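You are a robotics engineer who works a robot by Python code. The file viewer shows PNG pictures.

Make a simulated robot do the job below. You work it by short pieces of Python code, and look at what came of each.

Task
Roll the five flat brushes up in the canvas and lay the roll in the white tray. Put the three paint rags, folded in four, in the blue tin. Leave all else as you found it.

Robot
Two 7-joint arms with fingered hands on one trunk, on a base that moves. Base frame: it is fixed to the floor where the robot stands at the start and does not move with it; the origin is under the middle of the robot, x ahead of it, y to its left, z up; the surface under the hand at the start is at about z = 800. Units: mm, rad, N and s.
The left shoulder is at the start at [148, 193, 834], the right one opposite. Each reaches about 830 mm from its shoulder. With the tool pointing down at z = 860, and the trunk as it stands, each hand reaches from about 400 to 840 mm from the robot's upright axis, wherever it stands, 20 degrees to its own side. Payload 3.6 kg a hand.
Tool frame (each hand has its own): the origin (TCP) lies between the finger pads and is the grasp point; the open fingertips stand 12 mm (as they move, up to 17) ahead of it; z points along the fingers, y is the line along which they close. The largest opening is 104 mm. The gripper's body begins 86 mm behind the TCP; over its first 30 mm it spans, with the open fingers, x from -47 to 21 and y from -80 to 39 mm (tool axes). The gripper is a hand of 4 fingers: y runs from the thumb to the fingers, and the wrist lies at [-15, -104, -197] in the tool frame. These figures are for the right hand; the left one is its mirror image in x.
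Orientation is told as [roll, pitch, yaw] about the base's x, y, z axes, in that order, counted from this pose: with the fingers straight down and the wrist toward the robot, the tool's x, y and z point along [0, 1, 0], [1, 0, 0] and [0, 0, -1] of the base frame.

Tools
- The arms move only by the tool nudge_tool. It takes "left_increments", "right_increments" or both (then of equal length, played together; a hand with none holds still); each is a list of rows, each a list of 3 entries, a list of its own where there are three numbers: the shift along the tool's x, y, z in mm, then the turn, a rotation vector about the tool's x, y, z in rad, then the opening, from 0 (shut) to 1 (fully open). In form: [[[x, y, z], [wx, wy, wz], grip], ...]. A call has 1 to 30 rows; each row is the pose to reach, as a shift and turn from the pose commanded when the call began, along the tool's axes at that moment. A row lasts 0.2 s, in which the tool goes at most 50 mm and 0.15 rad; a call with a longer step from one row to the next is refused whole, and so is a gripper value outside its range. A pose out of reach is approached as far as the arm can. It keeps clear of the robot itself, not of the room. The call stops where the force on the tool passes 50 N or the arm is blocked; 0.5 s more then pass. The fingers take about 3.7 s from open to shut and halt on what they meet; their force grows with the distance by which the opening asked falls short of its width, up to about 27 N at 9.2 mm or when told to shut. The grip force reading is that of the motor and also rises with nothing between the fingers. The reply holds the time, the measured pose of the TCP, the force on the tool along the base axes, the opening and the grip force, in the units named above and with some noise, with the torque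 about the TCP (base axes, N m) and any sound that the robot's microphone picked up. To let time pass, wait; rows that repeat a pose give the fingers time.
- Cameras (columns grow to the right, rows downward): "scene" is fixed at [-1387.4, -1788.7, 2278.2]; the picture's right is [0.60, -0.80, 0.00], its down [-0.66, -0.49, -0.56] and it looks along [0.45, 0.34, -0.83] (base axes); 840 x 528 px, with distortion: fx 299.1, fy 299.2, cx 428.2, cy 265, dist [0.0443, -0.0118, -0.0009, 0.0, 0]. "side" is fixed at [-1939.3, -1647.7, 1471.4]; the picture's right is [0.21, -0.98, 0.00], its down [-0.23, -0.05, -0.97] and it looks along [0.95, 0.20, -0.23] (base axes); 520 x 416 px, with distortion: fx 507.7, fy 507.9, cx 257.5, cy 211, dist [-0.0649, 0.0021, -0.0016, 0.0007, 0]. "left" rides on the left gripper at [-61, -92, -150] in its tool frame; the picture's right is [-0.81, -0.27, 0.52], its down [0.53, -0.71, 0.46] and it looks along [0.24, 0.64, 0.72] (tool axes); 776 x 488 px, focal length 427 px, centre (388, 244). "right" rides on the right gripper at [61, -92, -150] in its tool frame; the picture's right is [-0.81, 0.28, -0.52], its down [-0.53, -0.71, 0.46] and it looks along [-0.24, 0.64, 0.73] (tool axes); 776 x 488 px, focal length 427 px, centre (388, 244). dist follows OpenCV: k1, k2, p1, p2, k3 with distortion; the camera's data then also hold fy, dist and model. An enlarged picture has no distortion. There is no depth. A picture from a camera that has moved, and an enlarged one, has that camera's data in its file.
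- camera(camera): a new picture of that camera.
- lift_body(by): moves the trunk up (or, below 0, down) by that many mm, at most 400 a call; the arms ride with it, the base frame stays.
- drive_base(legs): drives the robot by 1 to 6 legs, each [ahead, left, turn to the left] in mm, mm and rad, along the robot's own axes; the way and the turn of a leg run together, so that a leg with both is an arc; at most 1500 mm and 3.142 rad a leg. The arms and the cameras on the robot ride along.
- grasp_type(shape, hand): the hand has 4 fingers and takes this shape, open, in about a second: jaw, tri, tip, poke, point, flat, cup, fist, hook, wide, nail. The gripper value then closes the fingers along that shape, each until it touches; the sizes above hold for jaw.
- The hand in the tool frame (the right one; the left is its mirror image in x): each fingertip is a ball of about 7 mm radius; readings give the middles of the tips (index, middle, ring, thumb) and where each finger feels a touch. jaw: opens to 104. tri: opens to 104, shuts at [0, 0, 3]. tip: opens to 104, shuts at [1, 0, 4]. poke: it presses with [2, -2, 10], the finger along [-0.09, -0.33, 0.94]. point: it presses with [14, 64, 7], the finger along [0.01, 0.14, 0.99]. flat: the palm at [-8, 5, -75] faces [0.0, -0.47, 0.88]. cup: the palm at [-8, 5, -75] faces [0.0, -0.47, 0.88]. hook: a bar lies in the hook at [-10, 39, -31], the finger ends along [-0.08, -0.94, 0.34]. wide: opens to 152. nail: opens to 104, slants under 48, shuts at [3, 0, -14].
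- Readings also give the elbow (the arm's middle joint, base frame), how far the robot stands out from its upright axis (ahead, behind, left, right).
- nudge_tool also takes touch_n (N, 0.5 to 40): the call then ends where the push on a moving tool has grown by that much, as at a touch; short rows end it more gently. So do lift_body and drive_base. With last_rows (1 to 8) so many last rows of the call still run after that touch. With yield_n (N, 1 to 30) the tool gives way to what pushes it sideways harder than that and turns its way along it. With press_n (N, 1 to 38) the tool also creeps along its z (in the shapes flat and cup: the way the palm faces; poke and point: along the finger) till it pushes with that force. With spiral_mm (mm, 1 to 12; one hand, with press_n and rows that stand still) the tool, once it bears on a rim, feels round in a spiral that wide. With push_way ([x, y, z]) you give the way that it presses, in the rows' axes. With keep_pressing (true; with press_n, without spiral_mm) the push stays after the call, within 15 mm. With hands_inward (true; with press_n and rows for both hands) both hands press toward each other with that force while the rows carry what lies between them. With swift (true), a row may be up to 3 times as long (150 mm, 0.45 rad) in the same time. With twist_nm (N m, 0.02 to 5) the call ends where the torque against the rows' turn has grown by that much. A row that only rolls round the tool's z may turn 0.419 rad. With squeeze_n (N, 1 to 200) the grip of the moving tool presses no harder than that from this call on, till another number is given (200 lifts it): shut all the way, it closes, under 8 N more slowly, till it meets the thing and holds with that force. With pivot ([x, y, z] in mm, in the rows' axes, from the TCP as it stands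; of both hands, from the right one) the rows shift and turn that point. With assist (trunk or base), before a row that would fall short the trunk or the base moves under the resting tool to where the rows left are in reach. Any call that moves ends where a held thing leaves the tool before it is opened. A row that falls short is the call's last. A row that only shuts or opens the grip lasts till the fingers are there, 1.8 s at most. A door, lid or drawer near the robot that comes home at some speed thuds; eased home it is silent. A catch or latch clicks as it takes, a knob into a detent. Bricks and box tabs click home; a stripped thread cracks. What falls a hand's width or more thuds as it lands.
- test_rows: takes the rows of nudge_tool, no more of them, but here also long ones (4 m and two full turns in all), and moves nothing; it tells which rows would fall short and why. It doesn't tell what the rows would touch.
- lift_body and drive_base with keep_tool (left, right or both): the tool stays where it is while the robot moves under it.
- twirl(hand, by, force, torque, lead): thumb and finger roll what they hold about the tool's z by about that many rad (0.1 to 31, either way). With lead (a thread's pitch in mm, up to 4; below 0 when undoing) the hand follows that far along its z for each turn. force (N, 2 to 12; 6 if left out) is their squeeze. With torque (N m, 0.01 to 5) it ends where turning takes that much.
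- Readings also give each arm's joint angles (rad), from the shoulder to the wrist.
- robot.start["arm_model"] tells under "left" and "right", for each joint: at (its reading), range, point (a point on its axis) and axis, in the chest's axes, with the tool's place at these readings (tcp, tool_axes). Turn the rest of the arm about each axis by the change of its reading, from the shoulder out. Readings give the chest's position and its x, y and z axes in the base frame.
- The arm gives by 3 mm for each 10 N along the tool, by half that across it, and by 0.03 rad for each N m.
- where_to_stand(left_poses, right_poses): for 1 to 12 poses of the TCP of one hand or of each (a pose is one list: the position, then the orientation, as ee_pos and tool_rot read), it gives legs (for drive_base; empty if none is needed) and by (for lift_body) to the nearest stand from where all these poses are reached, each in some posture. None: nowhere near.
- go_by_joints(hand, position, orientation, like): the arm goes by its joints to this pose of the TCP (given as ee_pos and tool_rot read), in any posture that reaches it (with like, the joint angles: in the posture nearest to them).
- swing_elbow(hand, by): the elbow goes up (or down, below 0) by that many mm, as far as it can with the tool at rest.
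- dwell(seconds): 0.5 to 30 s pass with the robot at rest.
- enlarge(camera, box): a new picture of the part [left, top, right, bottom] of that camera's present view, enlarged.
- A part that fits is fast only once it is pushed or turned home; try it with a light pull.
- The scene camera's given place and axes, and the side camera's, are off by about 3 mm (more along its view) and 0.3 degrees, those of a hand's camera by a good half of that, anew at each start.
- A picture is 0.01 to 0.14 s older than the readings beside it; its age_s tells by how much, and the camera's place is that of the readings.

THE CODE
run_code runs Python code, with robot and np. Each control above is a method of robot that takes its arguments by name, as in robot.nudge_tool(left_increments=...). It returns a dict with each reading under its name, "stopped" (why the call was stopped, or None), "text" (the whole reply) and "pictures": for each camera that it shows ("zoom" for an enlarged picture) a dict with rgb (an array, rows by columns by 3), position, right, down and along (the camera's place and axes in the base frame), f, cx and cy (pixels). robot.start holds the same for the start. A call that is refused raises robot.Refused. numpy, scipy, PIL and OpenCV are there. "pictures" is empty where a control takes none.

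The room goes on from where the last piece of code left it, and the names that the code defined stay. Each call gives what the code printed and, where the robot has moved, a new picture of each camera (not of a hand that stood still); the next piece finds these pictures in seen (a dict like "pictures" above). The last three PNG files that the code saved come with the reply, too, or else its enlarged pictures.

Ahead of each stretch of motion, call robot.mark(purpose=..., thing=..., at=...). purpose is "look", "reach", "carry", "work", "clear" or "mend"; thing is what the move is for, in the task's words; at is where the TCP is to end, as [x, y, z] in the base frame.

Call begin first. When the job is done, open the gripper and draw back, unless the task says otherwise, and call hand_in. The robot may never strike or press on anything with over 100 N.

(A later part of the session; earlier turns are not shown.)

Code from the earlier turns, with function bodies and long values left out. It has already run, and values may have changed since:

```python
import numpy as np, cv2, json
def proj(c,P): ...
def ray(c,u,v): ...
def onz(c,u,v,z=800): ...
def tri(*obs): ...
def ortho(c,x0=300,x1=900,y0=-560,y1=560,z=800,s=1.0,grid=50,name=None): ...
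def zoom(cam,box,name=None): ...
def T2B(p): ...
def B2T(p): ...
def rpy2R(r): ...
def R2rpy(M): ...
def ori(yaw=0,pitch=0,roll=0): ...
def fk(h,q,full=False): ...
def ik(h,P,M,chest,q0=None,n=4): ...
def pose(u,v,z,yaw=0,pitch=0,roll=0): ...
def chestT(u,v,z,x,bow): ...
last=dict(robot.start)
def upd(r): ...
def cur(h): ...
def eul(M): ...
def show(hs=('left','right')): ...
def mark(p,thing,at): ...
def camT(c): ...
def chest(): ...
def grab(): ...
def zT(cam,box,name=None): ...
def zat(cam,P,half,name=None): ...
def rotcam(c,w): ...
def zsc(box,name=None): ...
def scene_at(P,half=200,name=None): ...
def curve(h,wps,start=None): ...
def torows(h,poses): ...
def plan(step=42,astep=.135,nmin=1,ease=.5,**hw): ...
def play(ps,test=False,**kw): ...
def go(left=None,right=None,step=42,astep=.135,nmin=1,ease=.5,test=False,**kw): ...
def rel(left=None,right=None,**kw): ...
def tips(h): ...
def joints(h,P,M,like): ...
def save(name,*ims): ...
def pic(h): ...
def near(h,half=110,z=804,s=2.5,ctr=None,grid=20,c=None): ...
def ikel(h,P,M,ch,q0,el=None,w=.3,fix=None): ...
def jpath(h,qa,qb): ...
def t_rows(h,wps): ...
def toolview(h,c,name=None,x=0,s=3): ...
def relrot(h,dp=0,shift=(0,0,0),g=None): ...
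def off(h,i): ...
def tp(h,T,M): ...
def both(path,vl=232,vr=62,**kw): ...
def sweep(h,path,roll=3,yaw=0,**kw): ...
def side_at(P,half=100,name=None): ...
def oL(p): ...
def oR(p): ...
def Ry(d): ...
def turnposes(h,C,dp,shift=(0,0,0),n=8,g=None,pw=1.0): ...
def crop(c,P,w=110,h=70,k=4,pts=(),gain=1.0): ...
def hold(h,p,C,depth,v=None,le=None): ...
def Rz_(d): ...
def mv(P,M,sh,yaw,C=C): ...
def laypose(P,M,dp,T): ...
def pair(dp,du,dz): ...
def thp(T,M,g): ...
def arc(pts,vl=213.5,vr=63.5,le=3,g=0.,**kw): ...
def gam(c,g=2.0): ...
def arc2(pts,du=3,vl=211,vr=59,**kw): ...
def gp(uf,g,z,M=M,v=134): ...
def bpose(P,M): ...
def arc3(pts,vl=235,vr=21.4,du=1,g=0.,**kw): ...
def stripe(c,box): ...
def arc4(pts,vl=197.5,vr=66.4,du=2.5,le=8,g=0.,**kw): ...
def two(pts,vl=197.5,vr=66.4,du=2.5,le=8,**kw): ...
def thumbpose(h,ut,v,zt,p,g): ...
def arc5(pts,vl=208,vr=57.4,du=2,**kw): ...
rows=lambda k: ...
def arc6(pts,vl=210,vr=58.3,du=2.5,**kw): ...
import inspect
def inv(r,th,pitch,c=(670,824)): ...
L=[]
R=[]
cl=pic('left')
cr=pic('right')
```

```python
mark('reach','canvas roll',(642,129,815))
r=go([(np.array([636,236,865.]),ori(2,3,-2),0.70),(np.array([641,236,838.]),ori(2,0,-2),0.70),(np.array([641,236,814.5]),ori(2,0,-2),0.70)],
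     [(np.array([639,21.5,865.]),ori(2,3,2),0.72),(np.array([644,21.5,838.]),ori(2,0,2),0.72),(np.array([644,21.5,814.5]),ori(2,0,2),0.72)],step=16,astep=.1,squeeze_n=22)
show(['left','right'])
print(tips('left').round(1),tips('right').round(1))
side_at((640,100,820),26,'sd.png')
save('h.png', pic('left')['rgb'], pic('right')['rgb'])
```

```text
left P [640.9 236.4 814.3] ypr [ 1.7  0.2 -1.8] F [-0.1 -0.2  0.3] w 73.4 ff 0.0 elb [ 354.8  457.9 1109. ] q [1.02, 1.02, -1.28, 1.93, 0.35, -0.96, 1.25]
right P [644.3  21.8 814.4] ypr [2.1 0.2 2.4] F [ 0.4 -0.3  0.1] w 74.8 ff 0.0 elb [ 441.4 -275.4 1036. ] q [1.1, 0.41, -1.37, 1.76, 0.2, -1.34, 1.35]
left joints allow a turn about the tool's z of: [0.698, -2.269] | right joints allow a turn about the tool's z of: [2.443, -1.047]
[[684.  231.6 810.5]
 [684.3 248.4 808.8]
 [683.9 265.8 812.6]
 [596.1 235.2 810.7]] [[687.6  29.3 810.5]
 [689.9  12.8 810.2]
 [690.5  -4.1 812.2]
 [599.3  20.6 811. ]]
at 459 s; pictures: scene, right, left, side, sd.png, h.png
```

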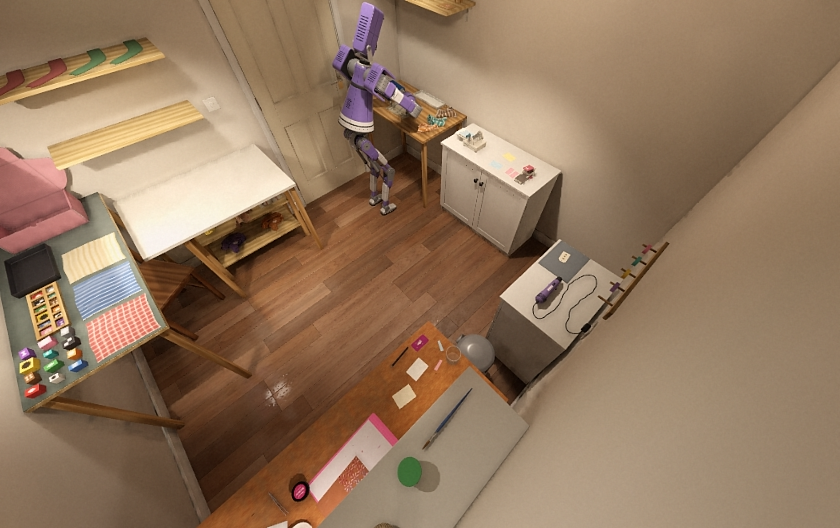

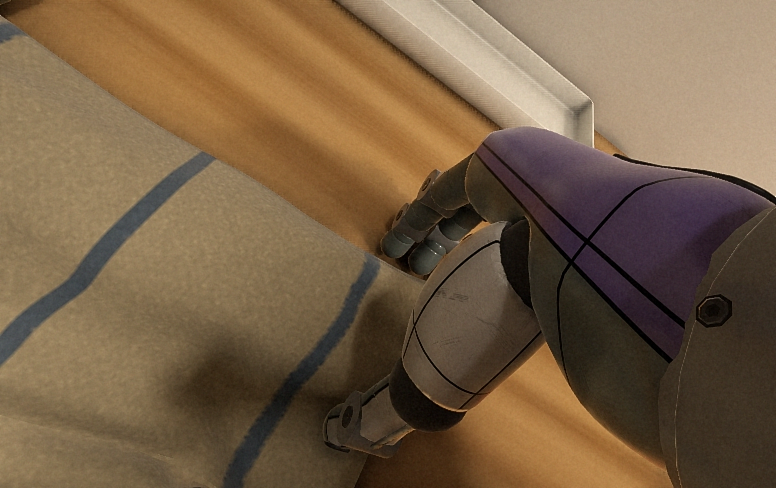

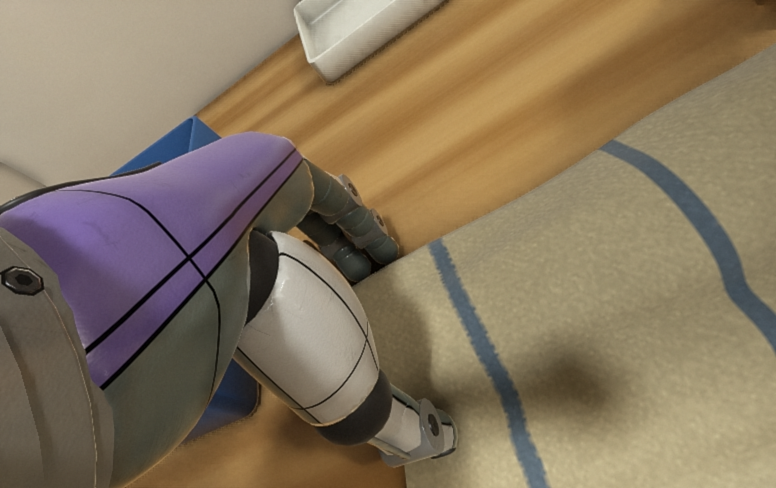

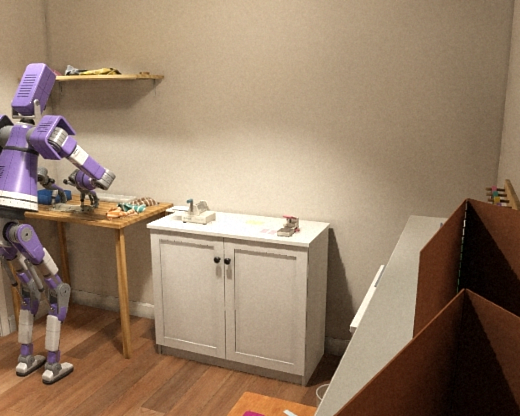

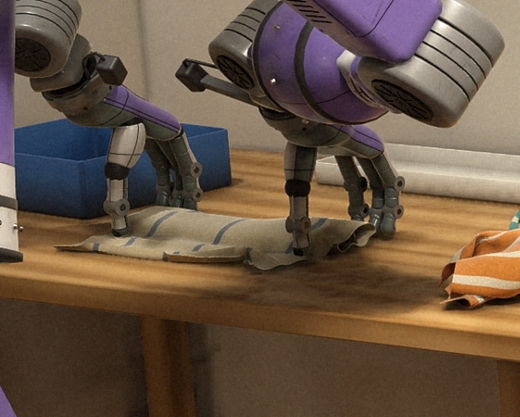

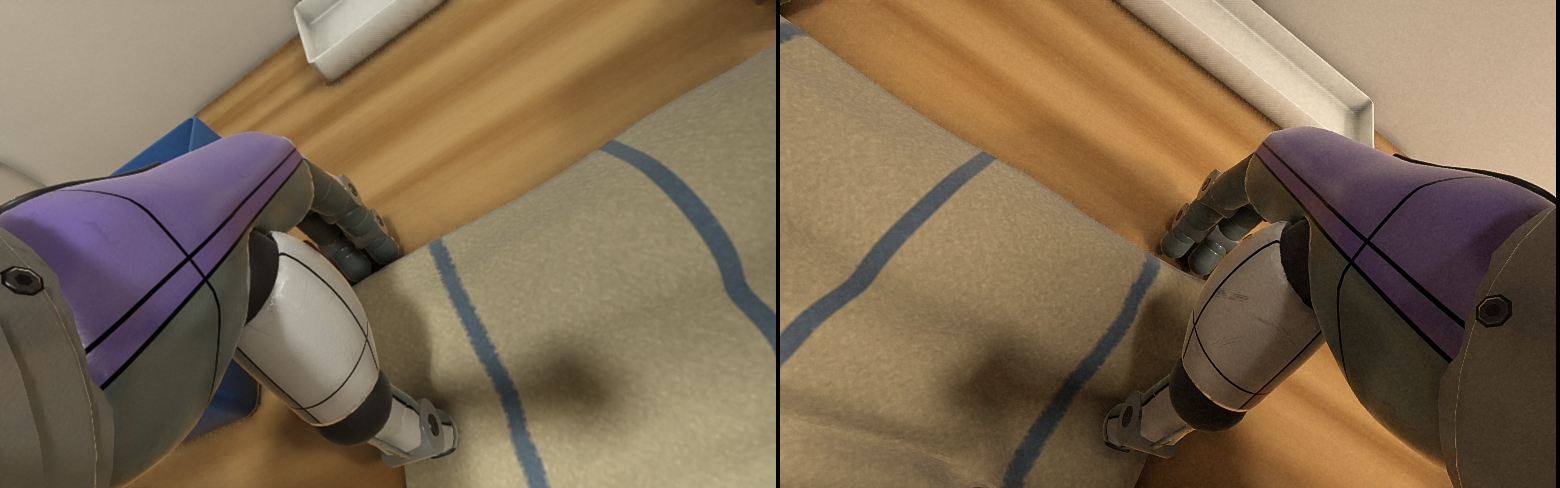

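```python
mark('reach','canvas roll',(642,129,813))
r=rel(left=[((0,0,-1),.70),((0,0,-1),.70),((0,0,-1),0.35),((0,0,-1),0.),((0,0,-1),0.),((0,0,-1),0.)],
      right=[((0,1,-1),.72),((0,1,-1),.72),((0,1,-1),0.35),((0,1,-1),0.),((0,1,-1),0.),((0,1,-1),0.)],press_n=2.5,squeeze_n=22)
show(['left','right'])
print(tips('left').round(1),tips('right').round(1))
side_at((640,100,820),26,'sd.png')
save('h.png', pic('left')['rgb'], pic('right')['rgb'])
```

```text
left P [641.  235.3 811.8] ypr [ 1.7  0.2 -1.9] F [ 0.1 -1.2  4.2] w 8.0 ff 22.3 elb [ 354.9  456.9 1107. ] q [1.02, 1.01, -1.28, 1.92, 0.34, -0.95, 1.25]
right P [643.9  23.3 811. ] ypr [2.  0.  2.5] F [-0.1 -0.3  3.7] w 9.0 ff 21.6 elb [ 440.1 -273.6 1034. ] q [1.09, 0.4, -1.37, 1.75, 0.19, -1.33, 1.35]
left_mean force: [0.39, -0.13, 2.11] | left_touch: [[-8.5, 11.8, 12.2], -, -, -] | right_mean force: [0.33, -0.59, 2.0] | right_touch: [[9.5, 11.1, 12.2], -, -, -] | left joints allow a turn about the tool's z of: [0.698, -2.269] | right joints allow a turn about the tool's z of: [2.443, -1.047]
[[652.8 231.2 808.4]
 [648.2 247.3 809.1]
 [645.9 262.3 810.9]
 [637.  236.6 812.2]] [[653.9  29.3 808.2]
 [653.   12.4 808.2]
 [651.6  -5.1 808.4]
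 [638.3  24.1 810.8]]
at 462 s; pictures: scene, right, left, side, sd.png, h.png
```

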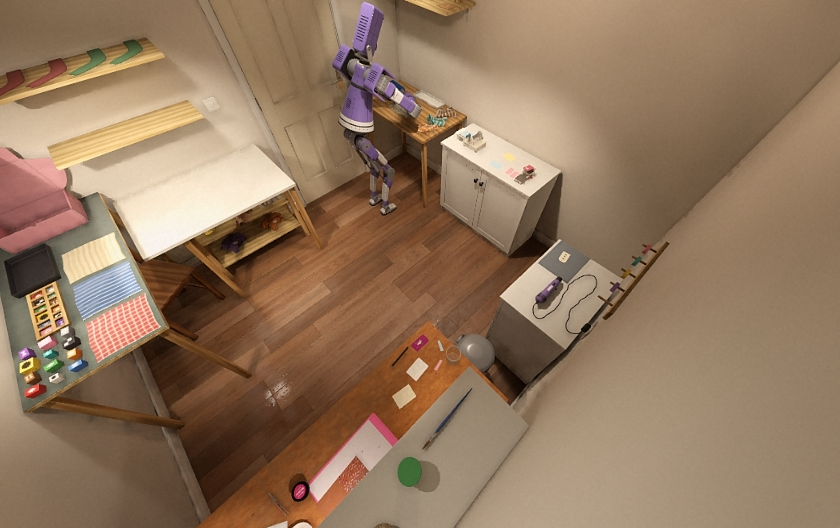

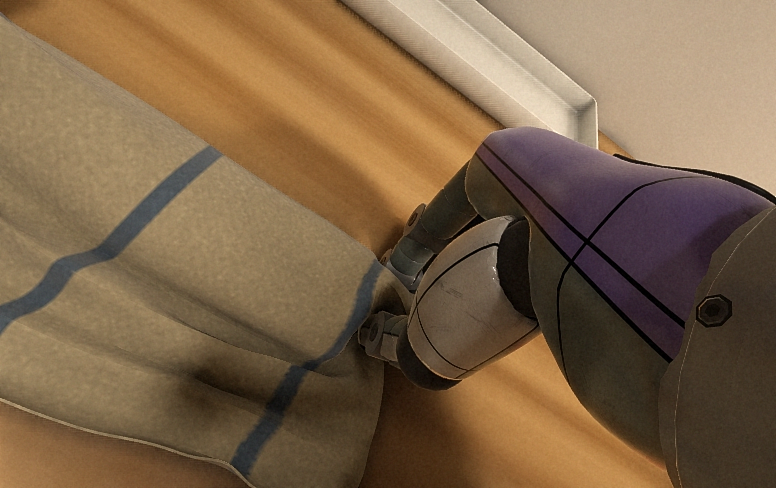

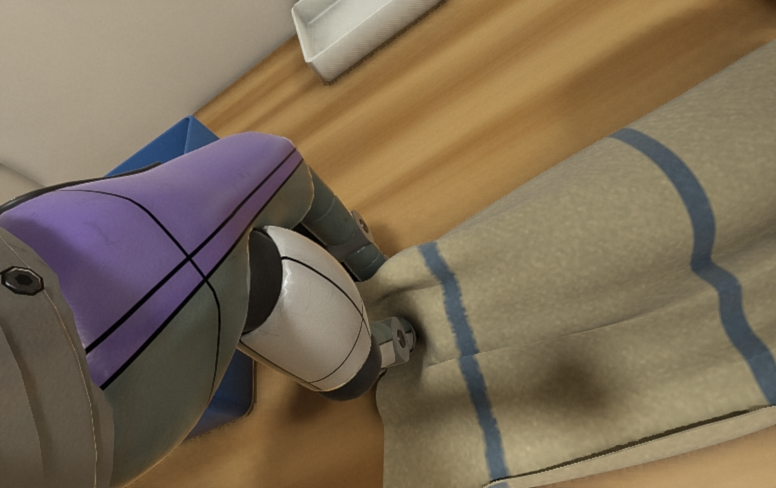

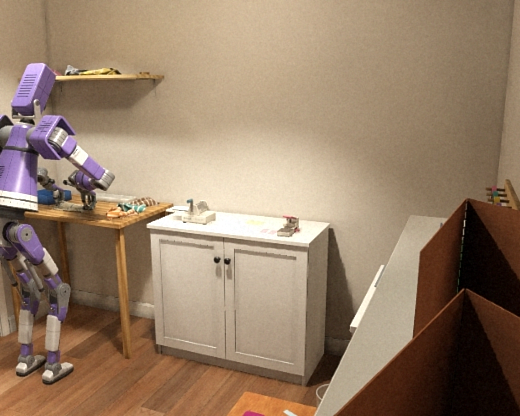

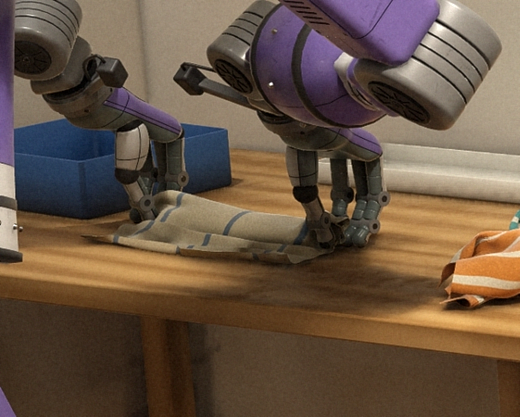

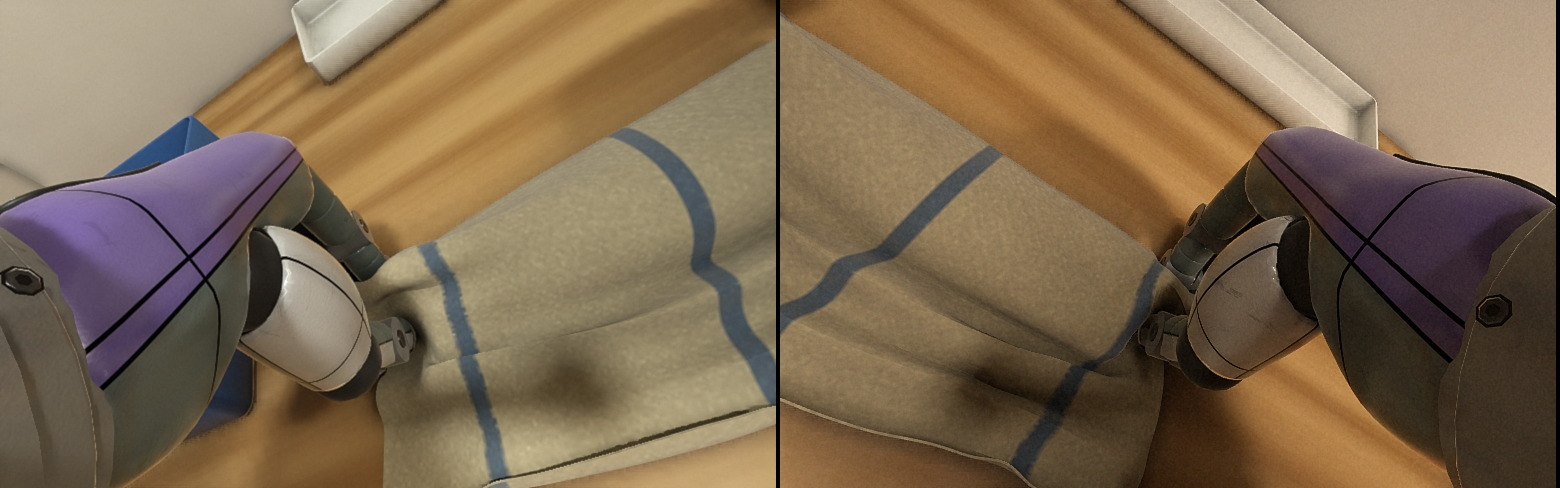

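```python
mark('carry','canvas roll',(645,129,870))
r=arc3([(642.5,822,0),(643,845,0),(646,872,0)],vl=236,vr=22.5,du=1.5,step=10)
show(['left','right'])
side_at((640,100,840),26,'sd.png')
save('h.png', pic('left')['rgb'], pic('right')['rgb'])
```

```text
left P [644.2 237.3 870.5] ypr [ 2.3 -0.2 -2.1] F [ 0.1  1.5 -0.2] w 0.0 ff 12.4 elb [ 353.8  468.9 1130. ] q [1.09, 1.08, -1.22, 2.06, 0.46, -1.06, 1.21]
right P [647.8  22.7 870.9] ypr [2.  0.  1.7] F [ 0.1 -2.4 -0.4] w 0.6 ff 16.7 elb [ 455.9 -276.8 1053. ] q [1.17, 0.41, -1.32, 1.88, 0.28, -1.48, 1.31]
right_touch: [[16.3, 3.2, 5.0], -, -, -] | left joints allow a turn about the tool's z of: [0.698, -2.094] | right joints allow a turn about the tool's z of: [1.92, -3.84]
at 467 s; pictures: scene, right, left, side, sd.png, h.png
```

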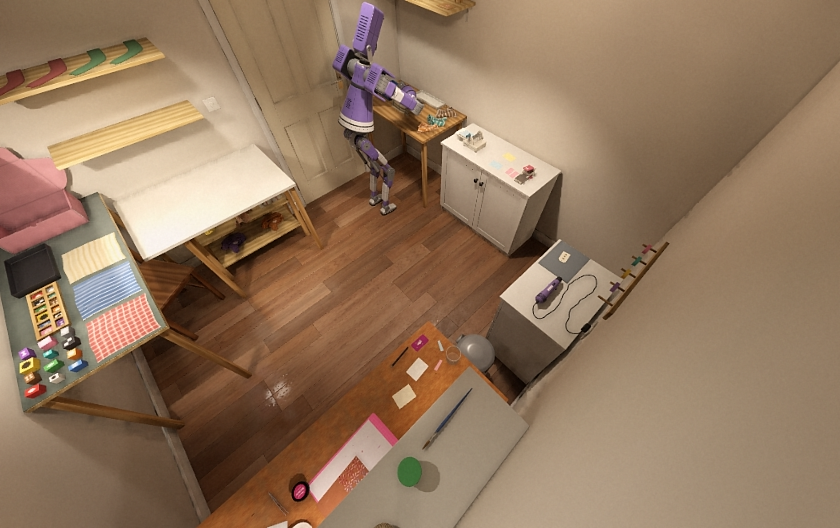

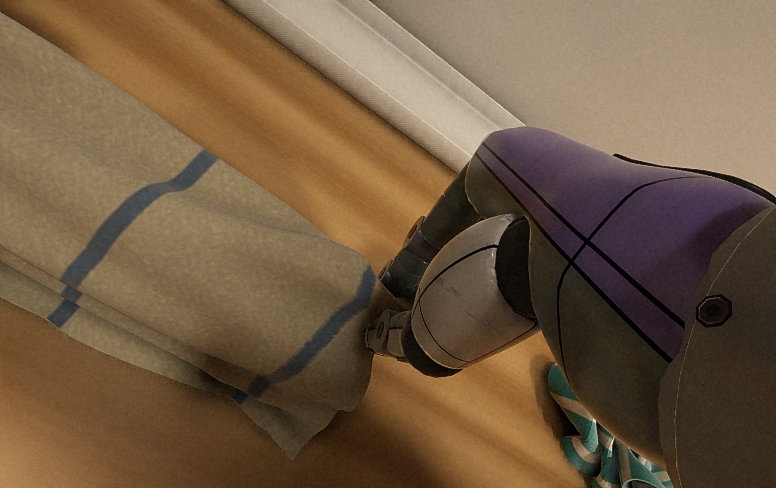

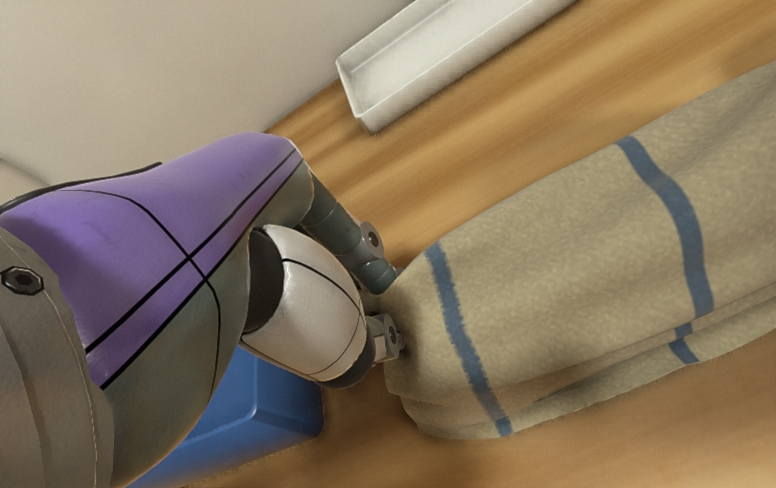

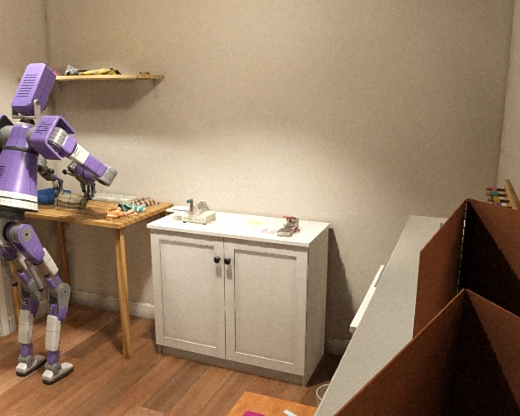

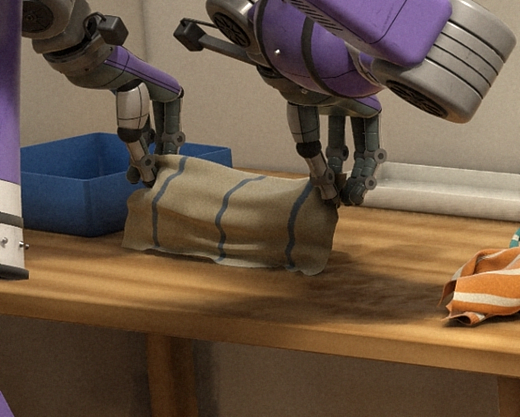

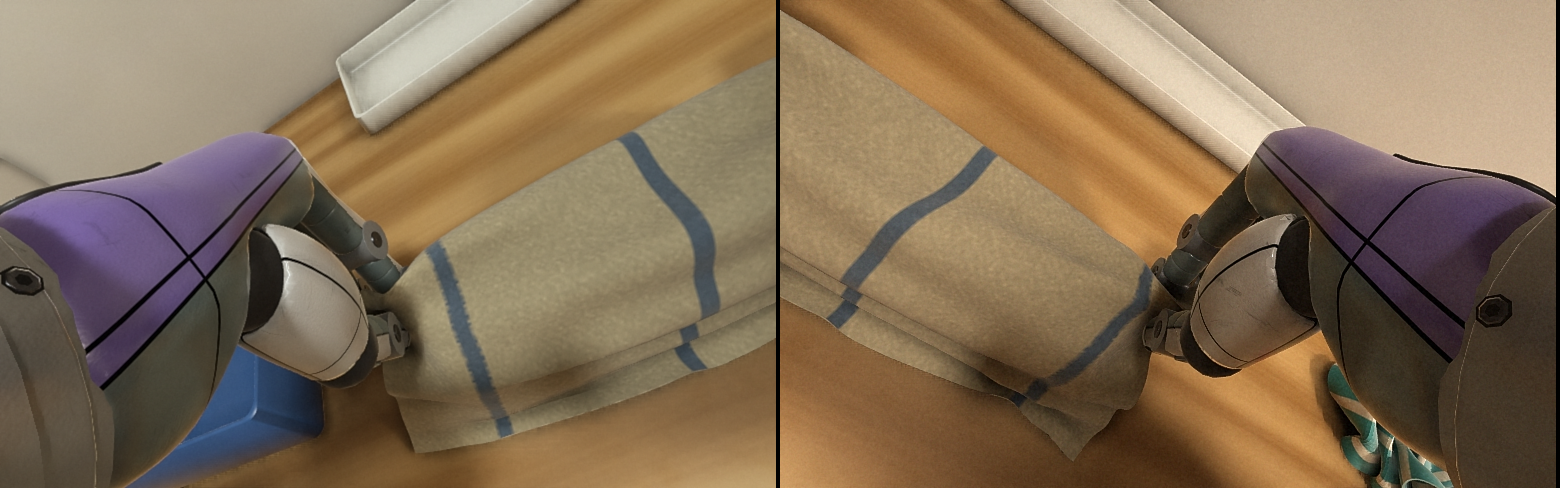

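```python
print(last['text'])
def ps(pts,vl=178.5,vr=-37.5):
    return [bpose(np.array([p[0]-1.5,vl,p[1]]),ori(2,p[2],-2)) for p in pts],[bpose(np.array([p[0]+1.5,vr,p[1]]),ori(2,p[2],2)) for p in pts]
for pts in ([(945,915,-18),(945,880,-18),(915,850,-10),(892,830,0),(905,818,0)],):
    a,b=ps(pts)
    print(robot.where_to_stand(left_poses=a,right_poses=b)['text'])
```

```text
clock: 464.9
left_ee_pos: [676.3, 118.1, 870.5]
left_tool_rot: [-0.037, -0.004, -0.14]
left_force: [0.4, 1.5, -0.2]
left_torque: [0.12, 0.04, 0.05]
left_width: 0.0
left_finger_force: 12.4
left_shape: jaw
left_fingertips: [[-12.1, 5.7, 3.7], [9.7, 5.9, 3.9], [27.4, 0.7, 0.3], [0.9, -0.8, 0.0]]
left_joint angles: [1.086, 1.08, -1.22, 2.058, 0.463, -1.061, 1.211]
left_elbow: [432.0, 398.0, 1130.0]
right_ee_pos: [641.4, -93.6, 870.9]
right_tool_rot: [0.03, 0.0, -0.145]
right_force: [-0.3, -2.4, -0.4]
right_torque: [0.03, -0.03, 0.01]
right_width: 0.6
right_finger_force: 16.7
right_shape: jaw
right_fingertips: [[12.1, 5.5, 3.6], [-10.9, 6.4, 4.0], [-28.2, 1.1, 0.8], [-0.1, -4.2, 1.3]]
right_touch: [[16.3, 3.2, 5.0], -, -, -]
right_joint angles: [1.166, 0.412, -1.316, 1.88, 0.284, -1.482, 1.307]
right_elbow: [399.0, -354.0, 1053.0]
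left joints allow a turn about the tool's z of: [0.698, -2.094]
right joints allow a turn about the tool's z of: [1.92, -3.84]
trunk travel left (down, up): [-475.0, 61.0]
robot x, y, heading: [187.6, -18.8, -0.178]
stands out: [510.0, 260.0, 530.0, 360.0]
chest position: [212.5, -24.5, 1256.2]
chest axes: [[0.9271, -0.1656, -0.3362], [0.1758, 0.9844, -0.0001], [0.331, -0.0591, 0.9418]]
legs: [[75.0, 0.0, 0.0]]
by: -200.0
at 468 s; pictures: scene, side
```

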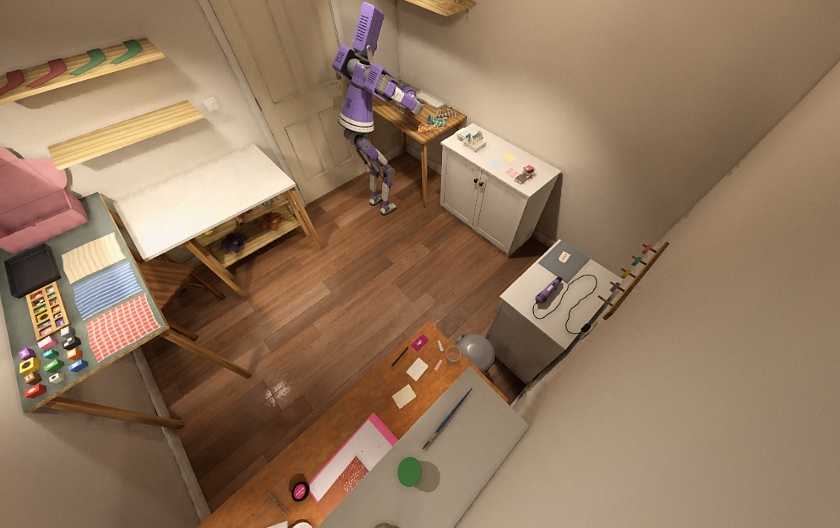

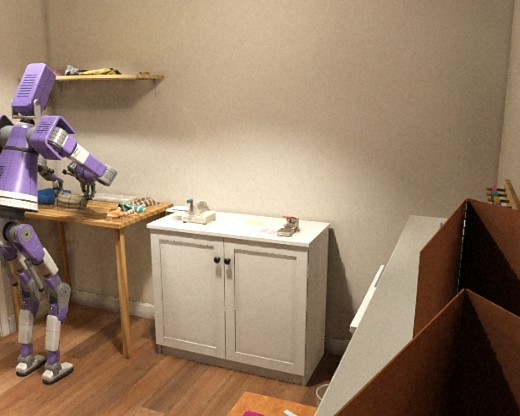

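```python
pts=[(945,925,-18),(945,880,-18),(915,850,-10),(892,830,0),(905,817,0)]
for d in (60,90,120,150):
    r=arc3([(700,925,-5)]+[(p[0]-d,p[1],p[2]) for p in pts],vl=178.5,vr=-37.5,du=1.5,step=45,test=True)
    print('---',d)
cs=side_at((250,15,800),70,'sd.png')
cc=scene_at((250,15,800),70,'sc.png')
print({k:np.round(v,2) if k!='rgb' else v.shape for k,v in cs.items() if k in('position','f','cx','cy','rgb')})
```

```text
19 rows: every row is in reach
left fingertips at the last pose, as now bent (base frame): [[864.0, 17.0, 813.0], [870.0, 35.0, 811.0], [866.0, 51.0, 816.0], [862.0, 30.0, 816.0]]
right fingertips at the last pose, as now bent (base frame): [[834.0, -181.0, 813.0], [830.0, -202.0, 812.0], [822.0, -216.0, 815.0], [822.0, -190.0, 815.0]]
--- 60
18 rows: every row is in reach
left fingertips at the last pose, as now bent (base frame): [[834.0, 22.0, 813.0], [841.0, 40.0, 811.0], [836.0, 56.0, 816.0], [832.0, 35.0, 816.0]]
right fingertips at the last pose, as now bent (base frame): [[805.0, -176.0, 813.0], [801.0, -196.0, 812.0], [793.0, -211.0, 815.0], [792.0, -184.0, 815.0]]
--- 90
15 rows: every row is in reach
left fingertips at the last pose, as now bent (base frame): [[805.0, 27.0, 813.0], [811.0, 46.0, 811.0], [807.0, 62.0, 816.0], [803.0, 41.0, 816.0]]
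right fingertips at the last pose, as now bent (base frame): [[775.0, -170.0, 813.0], [771.0, -191.0, 812.0], [763.0, -205.0, 815.0], [763.0, -179.0, 815.0]]
--- 120
13 rows: every row is in reach
left fingertips at the last pose, as now bent (base frame): [[775.0, 33.0, 813.0], [782.0, 51.0, 811.0], [777.0, 67.0, 816.0], [773.0, 46.0, 816.0]]
right fingertips at the last pose, as now bent (base frame): [[746.0, -165.0, 813.0], [742.0, -186.0, 812.0], [734.0, -200.0, 815.0], [733.0, -173.0, 815.0]]
--- 150
{'position': array([-1613. , -1968.3,  1471.4]), 'f': np.float64(3052.7), 'cx': np.float64(1578.2), 'cy': np.float64(124.3), 'rgb': (417, 520, 3)}
at 468 s; pictures: scene, side, sd.png, sc.png
```

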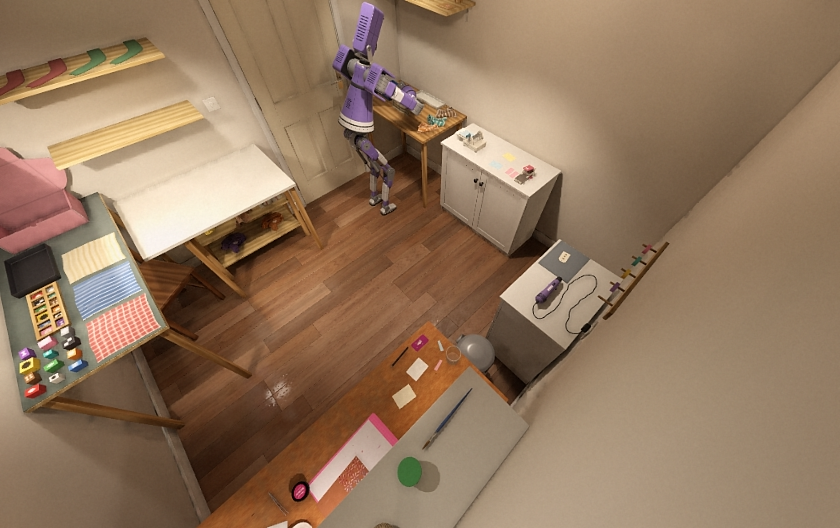

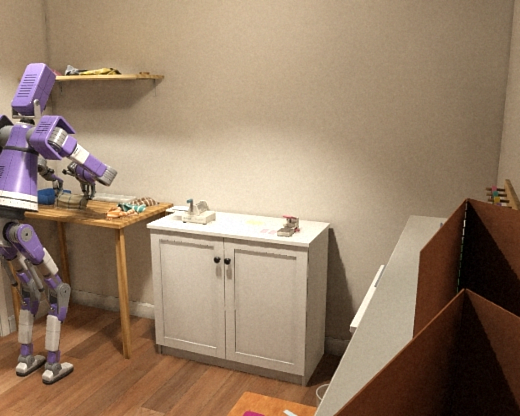

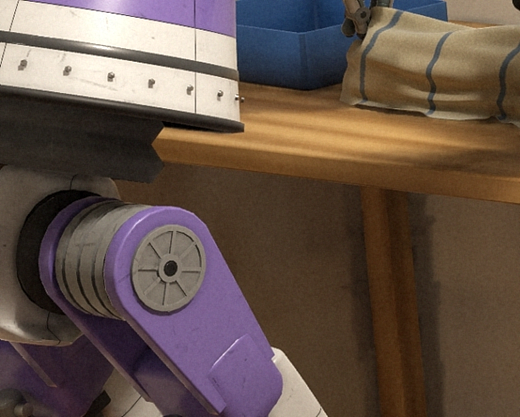

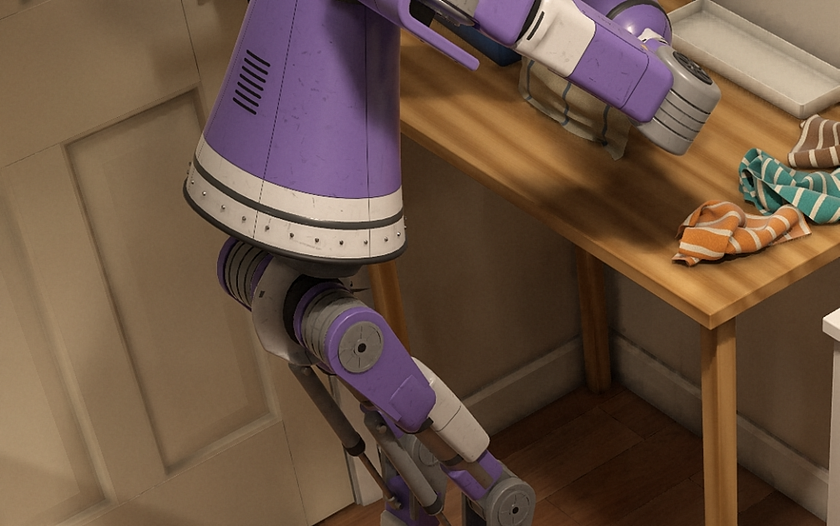

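```python
mark('carry','canvas roll',(860,70,935))
def pair(u,vc,z,p,sep=216,g=0.,du=1.5,yaw=2):
    return (np.array([u-du,vc+sep/2,z],float),ori(yaw,p,-2),g),(np.array([u+du,vc-sep/2,z],float),ori(yaw,p,2),g)
def pairs(pts,**kw):
    q=[pair(*p) for p in pts]
    return go([a for a,b in q],[b for a,b in q],**kw)
r=pairs([(660,125,905,0,215.5),(705,102,930,-3),(780,71,936,-8)],step=24)
r=upd(robot.drive_base(legs=[[80,0,0]]))
print(r['stopped'])
show(['left','right'])
side_at((860,70,860),30,'sd.png')
scene_at((860,70,860),30,'sc.png')
save('h.png', pic('left')['rgb'], pic('right')['rgb'])
```

```text
None
left P [859.3 178.2 935.3] ypr [ 1.7 -7.8 -1.7] F [ 0.6 -0.9 -0.6] w 0.0 ff 22.2 elb [ 522.   398.9 1120. ] q [1.32, 0.74, -1.18, 1.72, 0.5, -1.12, 1.06]
right P [861.9 -36.3 936. ] ypr [ 2.2 -7.9  1.9] F [ 0.6  0.8 -0.4] w 0.0 ff 22.0 elb [ 560.9 -295.3 1098. ] q [1.32, 0.47, -1.18, 1.63, 0.4, -1.24, 1.07]
at 474 s; pictures: scene, right, left, side, sd.png, sc.png, h.png
```

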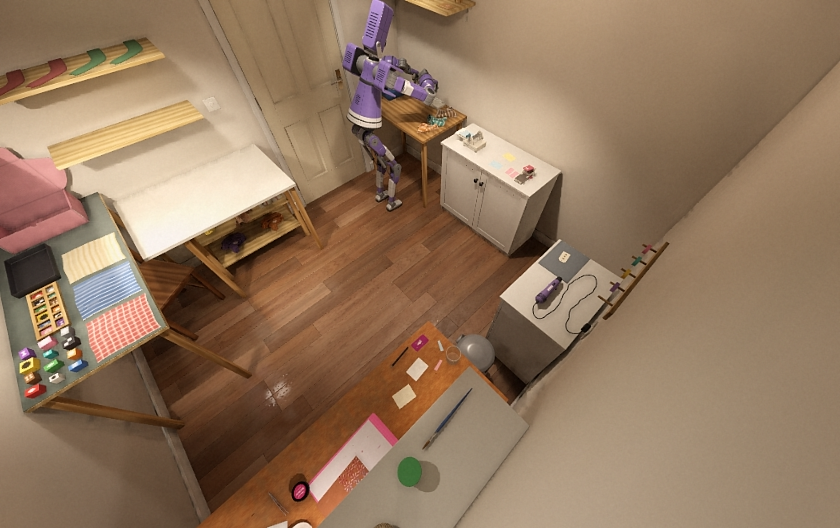

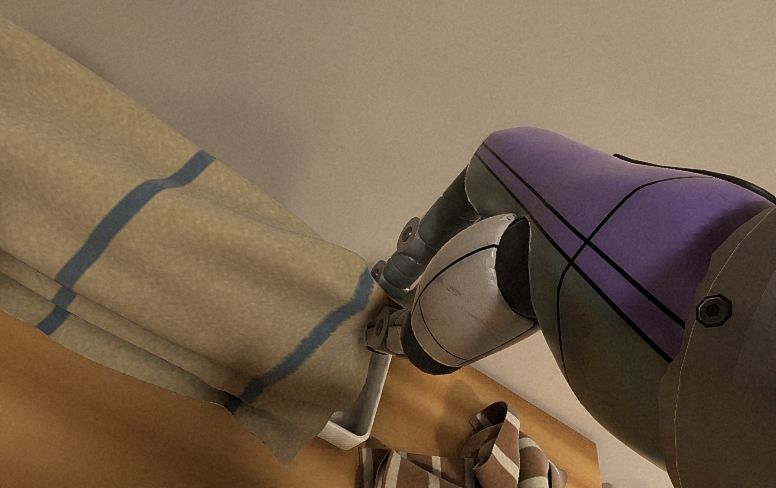

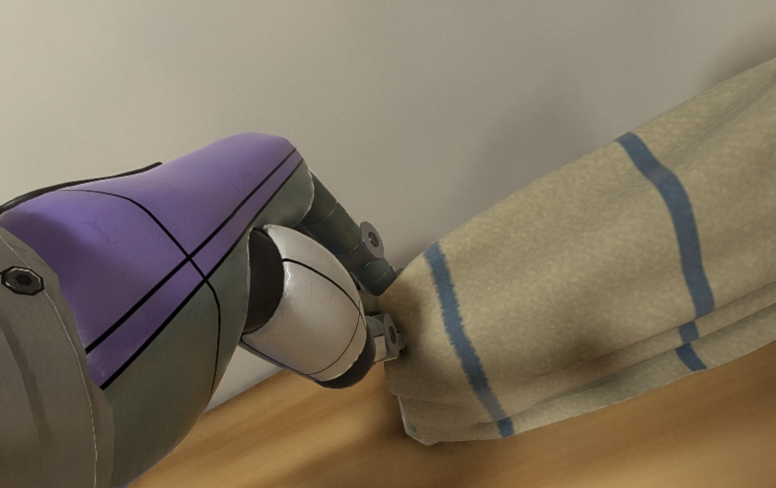

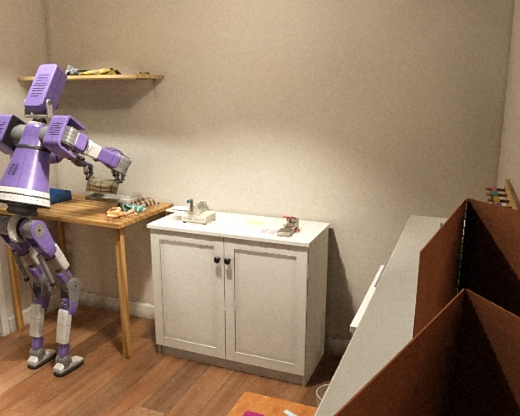

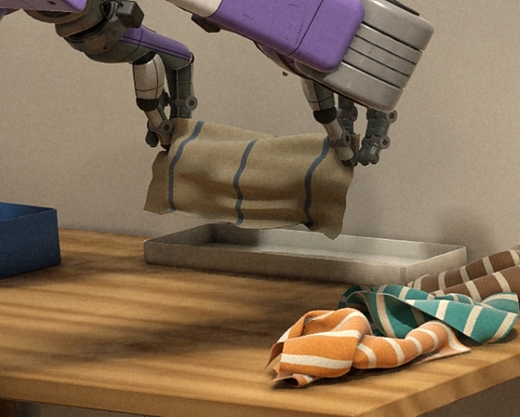

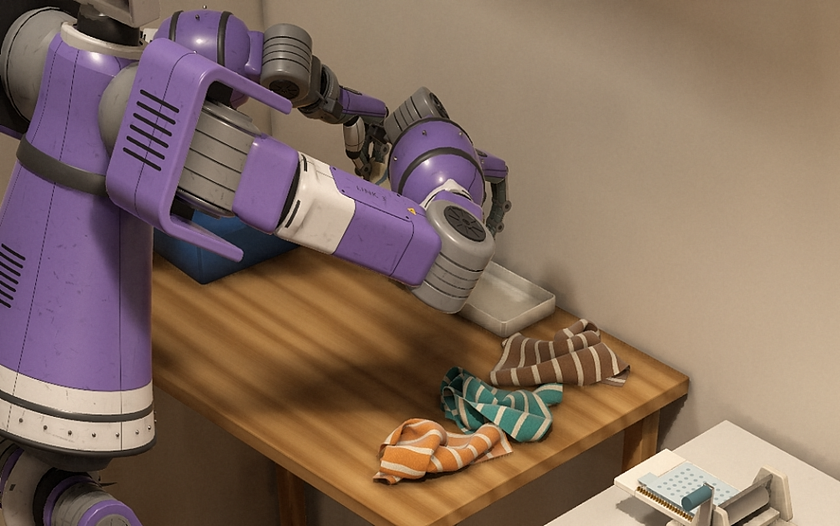

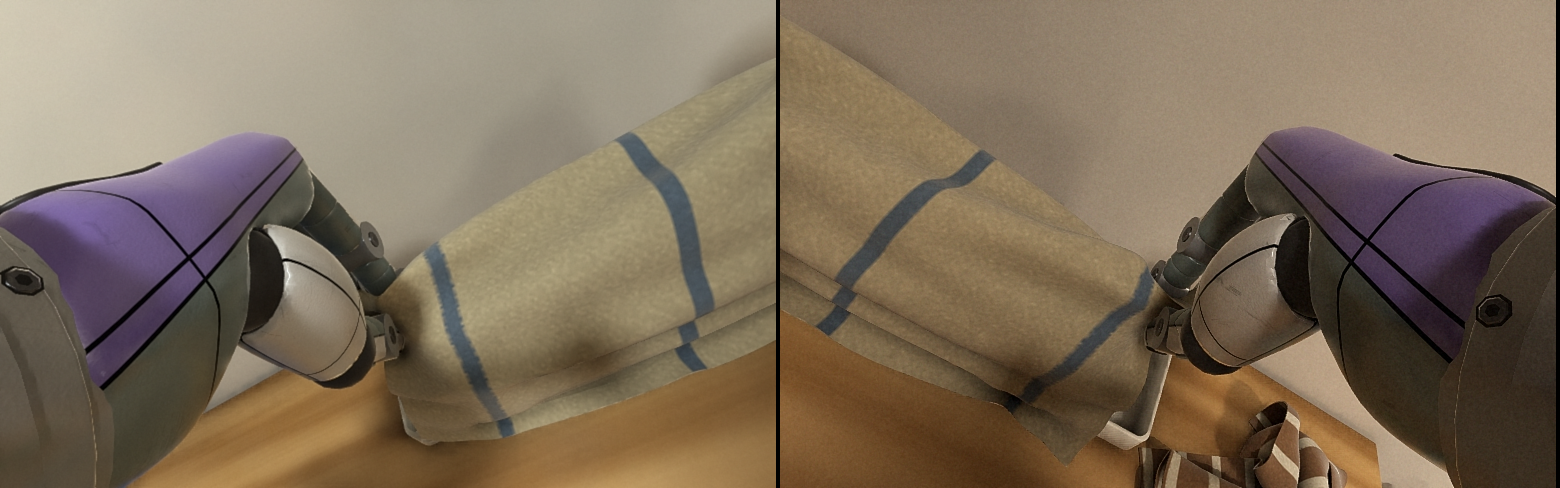

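```python
cl=pic('left'); cr=pic('right'); cs=side_at((860,70,860),30,'sd.png')
print(tri((cl,697,370),(cr,50,335)))
print(tri((cl,697,370),(cr,50,335),(cs,239,223)))
print(tri((cr,230,412),(cs,311,231)))
print(tri((cr,286,464),(cs,333,238)))
print(tri((cl,507,436),(cs,166,212)))
print('pleat',tri((cl,703,318),(cr,64,282)),tri((cl,684,335),(cr,62,300)))
print('top',tri((cl,625,135),(cr,207,153)))
print('tray corner',onz(cr,368,437,828))
save('h.png', crop(cl,(845,70,870),120,80,4), crop(cr,(845,70,870),120,80,4))
```

```text
(array([825.7,  79.8, 853.9]), [np.float64(1.7660439281055145), np.float64(1.7660439281056648)])
(array([824.1,  78.2, 862.4]), [np.float64(4.36610323388633), np.float64(0.7961832516799164), np.float64(3.692632185696721)])
(array([832.6,  -5.8, 860.2]), [np.float64(1.4022325898277979), np.float64(1.4022325898278498)])
(array([823.4, -40.7, 857.9]), [np.float64(0.25899217631294286), np.float64(0.25899217631319205)])
(array([824.5, 165.4, 869. ]), [np.float64(0.21763627781803457), np.float64(0.21763627781794112)])
pleat (array([824.8,  75.6, 903.2]), [np.float64(2.8032105246939722), np.float64(2.8032105246940464)]) (array([831. ,  79.5, 878.4]), [np.float64(1.4996998270217832), np.float64(1.4996998270218853)])
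top (array([880.2,  62.4, 945.9]), [np.float64(1.5773403940505513), np.float64(1.5773403940503778)])
tray corner [869.2 -90.7 828. ]
at 474 s; pictures: sd.png, h.png
```

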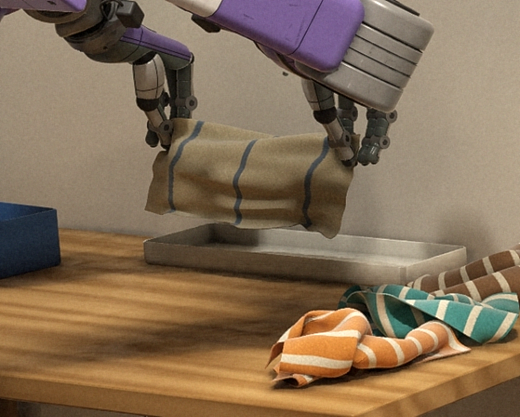

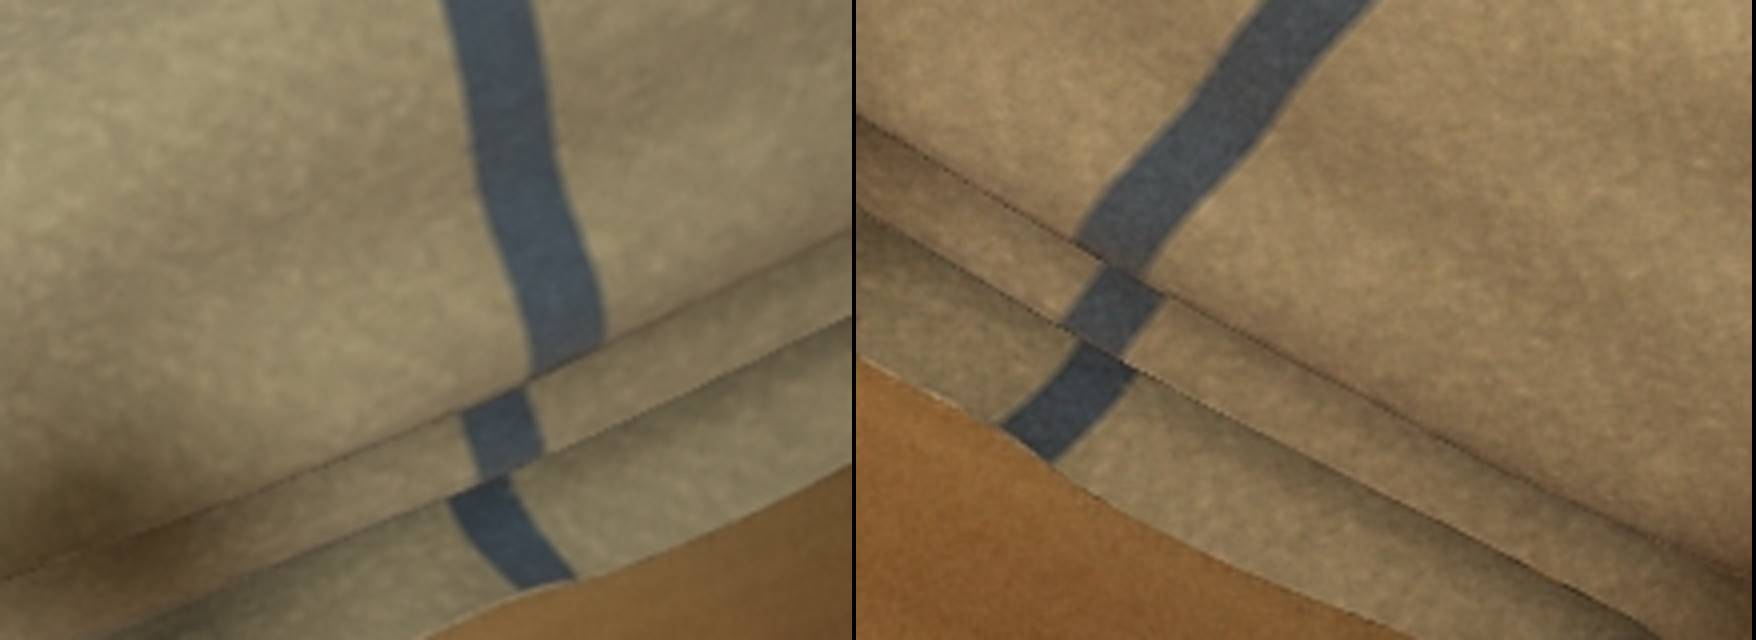

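```python
mark('carry','canvas roll',(953,70,895))
r=pairs([(900,70.8,935,-14,215),(938,70.8,925,-20,215),(952,70.8,908,-22,215),(954,70.8,895,-22,215)],step=18)
show(['left','right'])
cl=pic('left'); cr=pic('right')
cs=side_at((920,70,840),24,'sd.png')
scene_at((920,70,840),22,'sc.png')
save('h.png', cl['rgb'], cr['rgb'])
```

```text
left P [951.4 177.9 895.3] ypr [  2.  -22.1  -2.2] F [ 0.3 -0.6 -0.6] w 0.0 ff 22.2 elb [ 538.6  347.  1085. ] q [1.24, 0.55, -1.14, 1.29, 0.15, -0.74, 1.13]
right P [954.6 -36.7 895.9] ypr [  2.2 -22.2   1.9] F [-0.9 -0.2  0.4] w 0.0 ff 22.2 elb [ 565.9 -249.7 1080. ] q [1.29, 0.32, -1.19, 1.19, 0.07, -0.81, 1.16]
right_touch: [-, [-15.7, 41.3, -26.9], -, -] | left joints allow a turn about the tool's z of: [0.524, -1.571] | right joints allow a turn about the tool's z of: [1.222, -0.698]
at 477 s; pictures: scene, right, left, side, sd.png, sc.png, h.png
```

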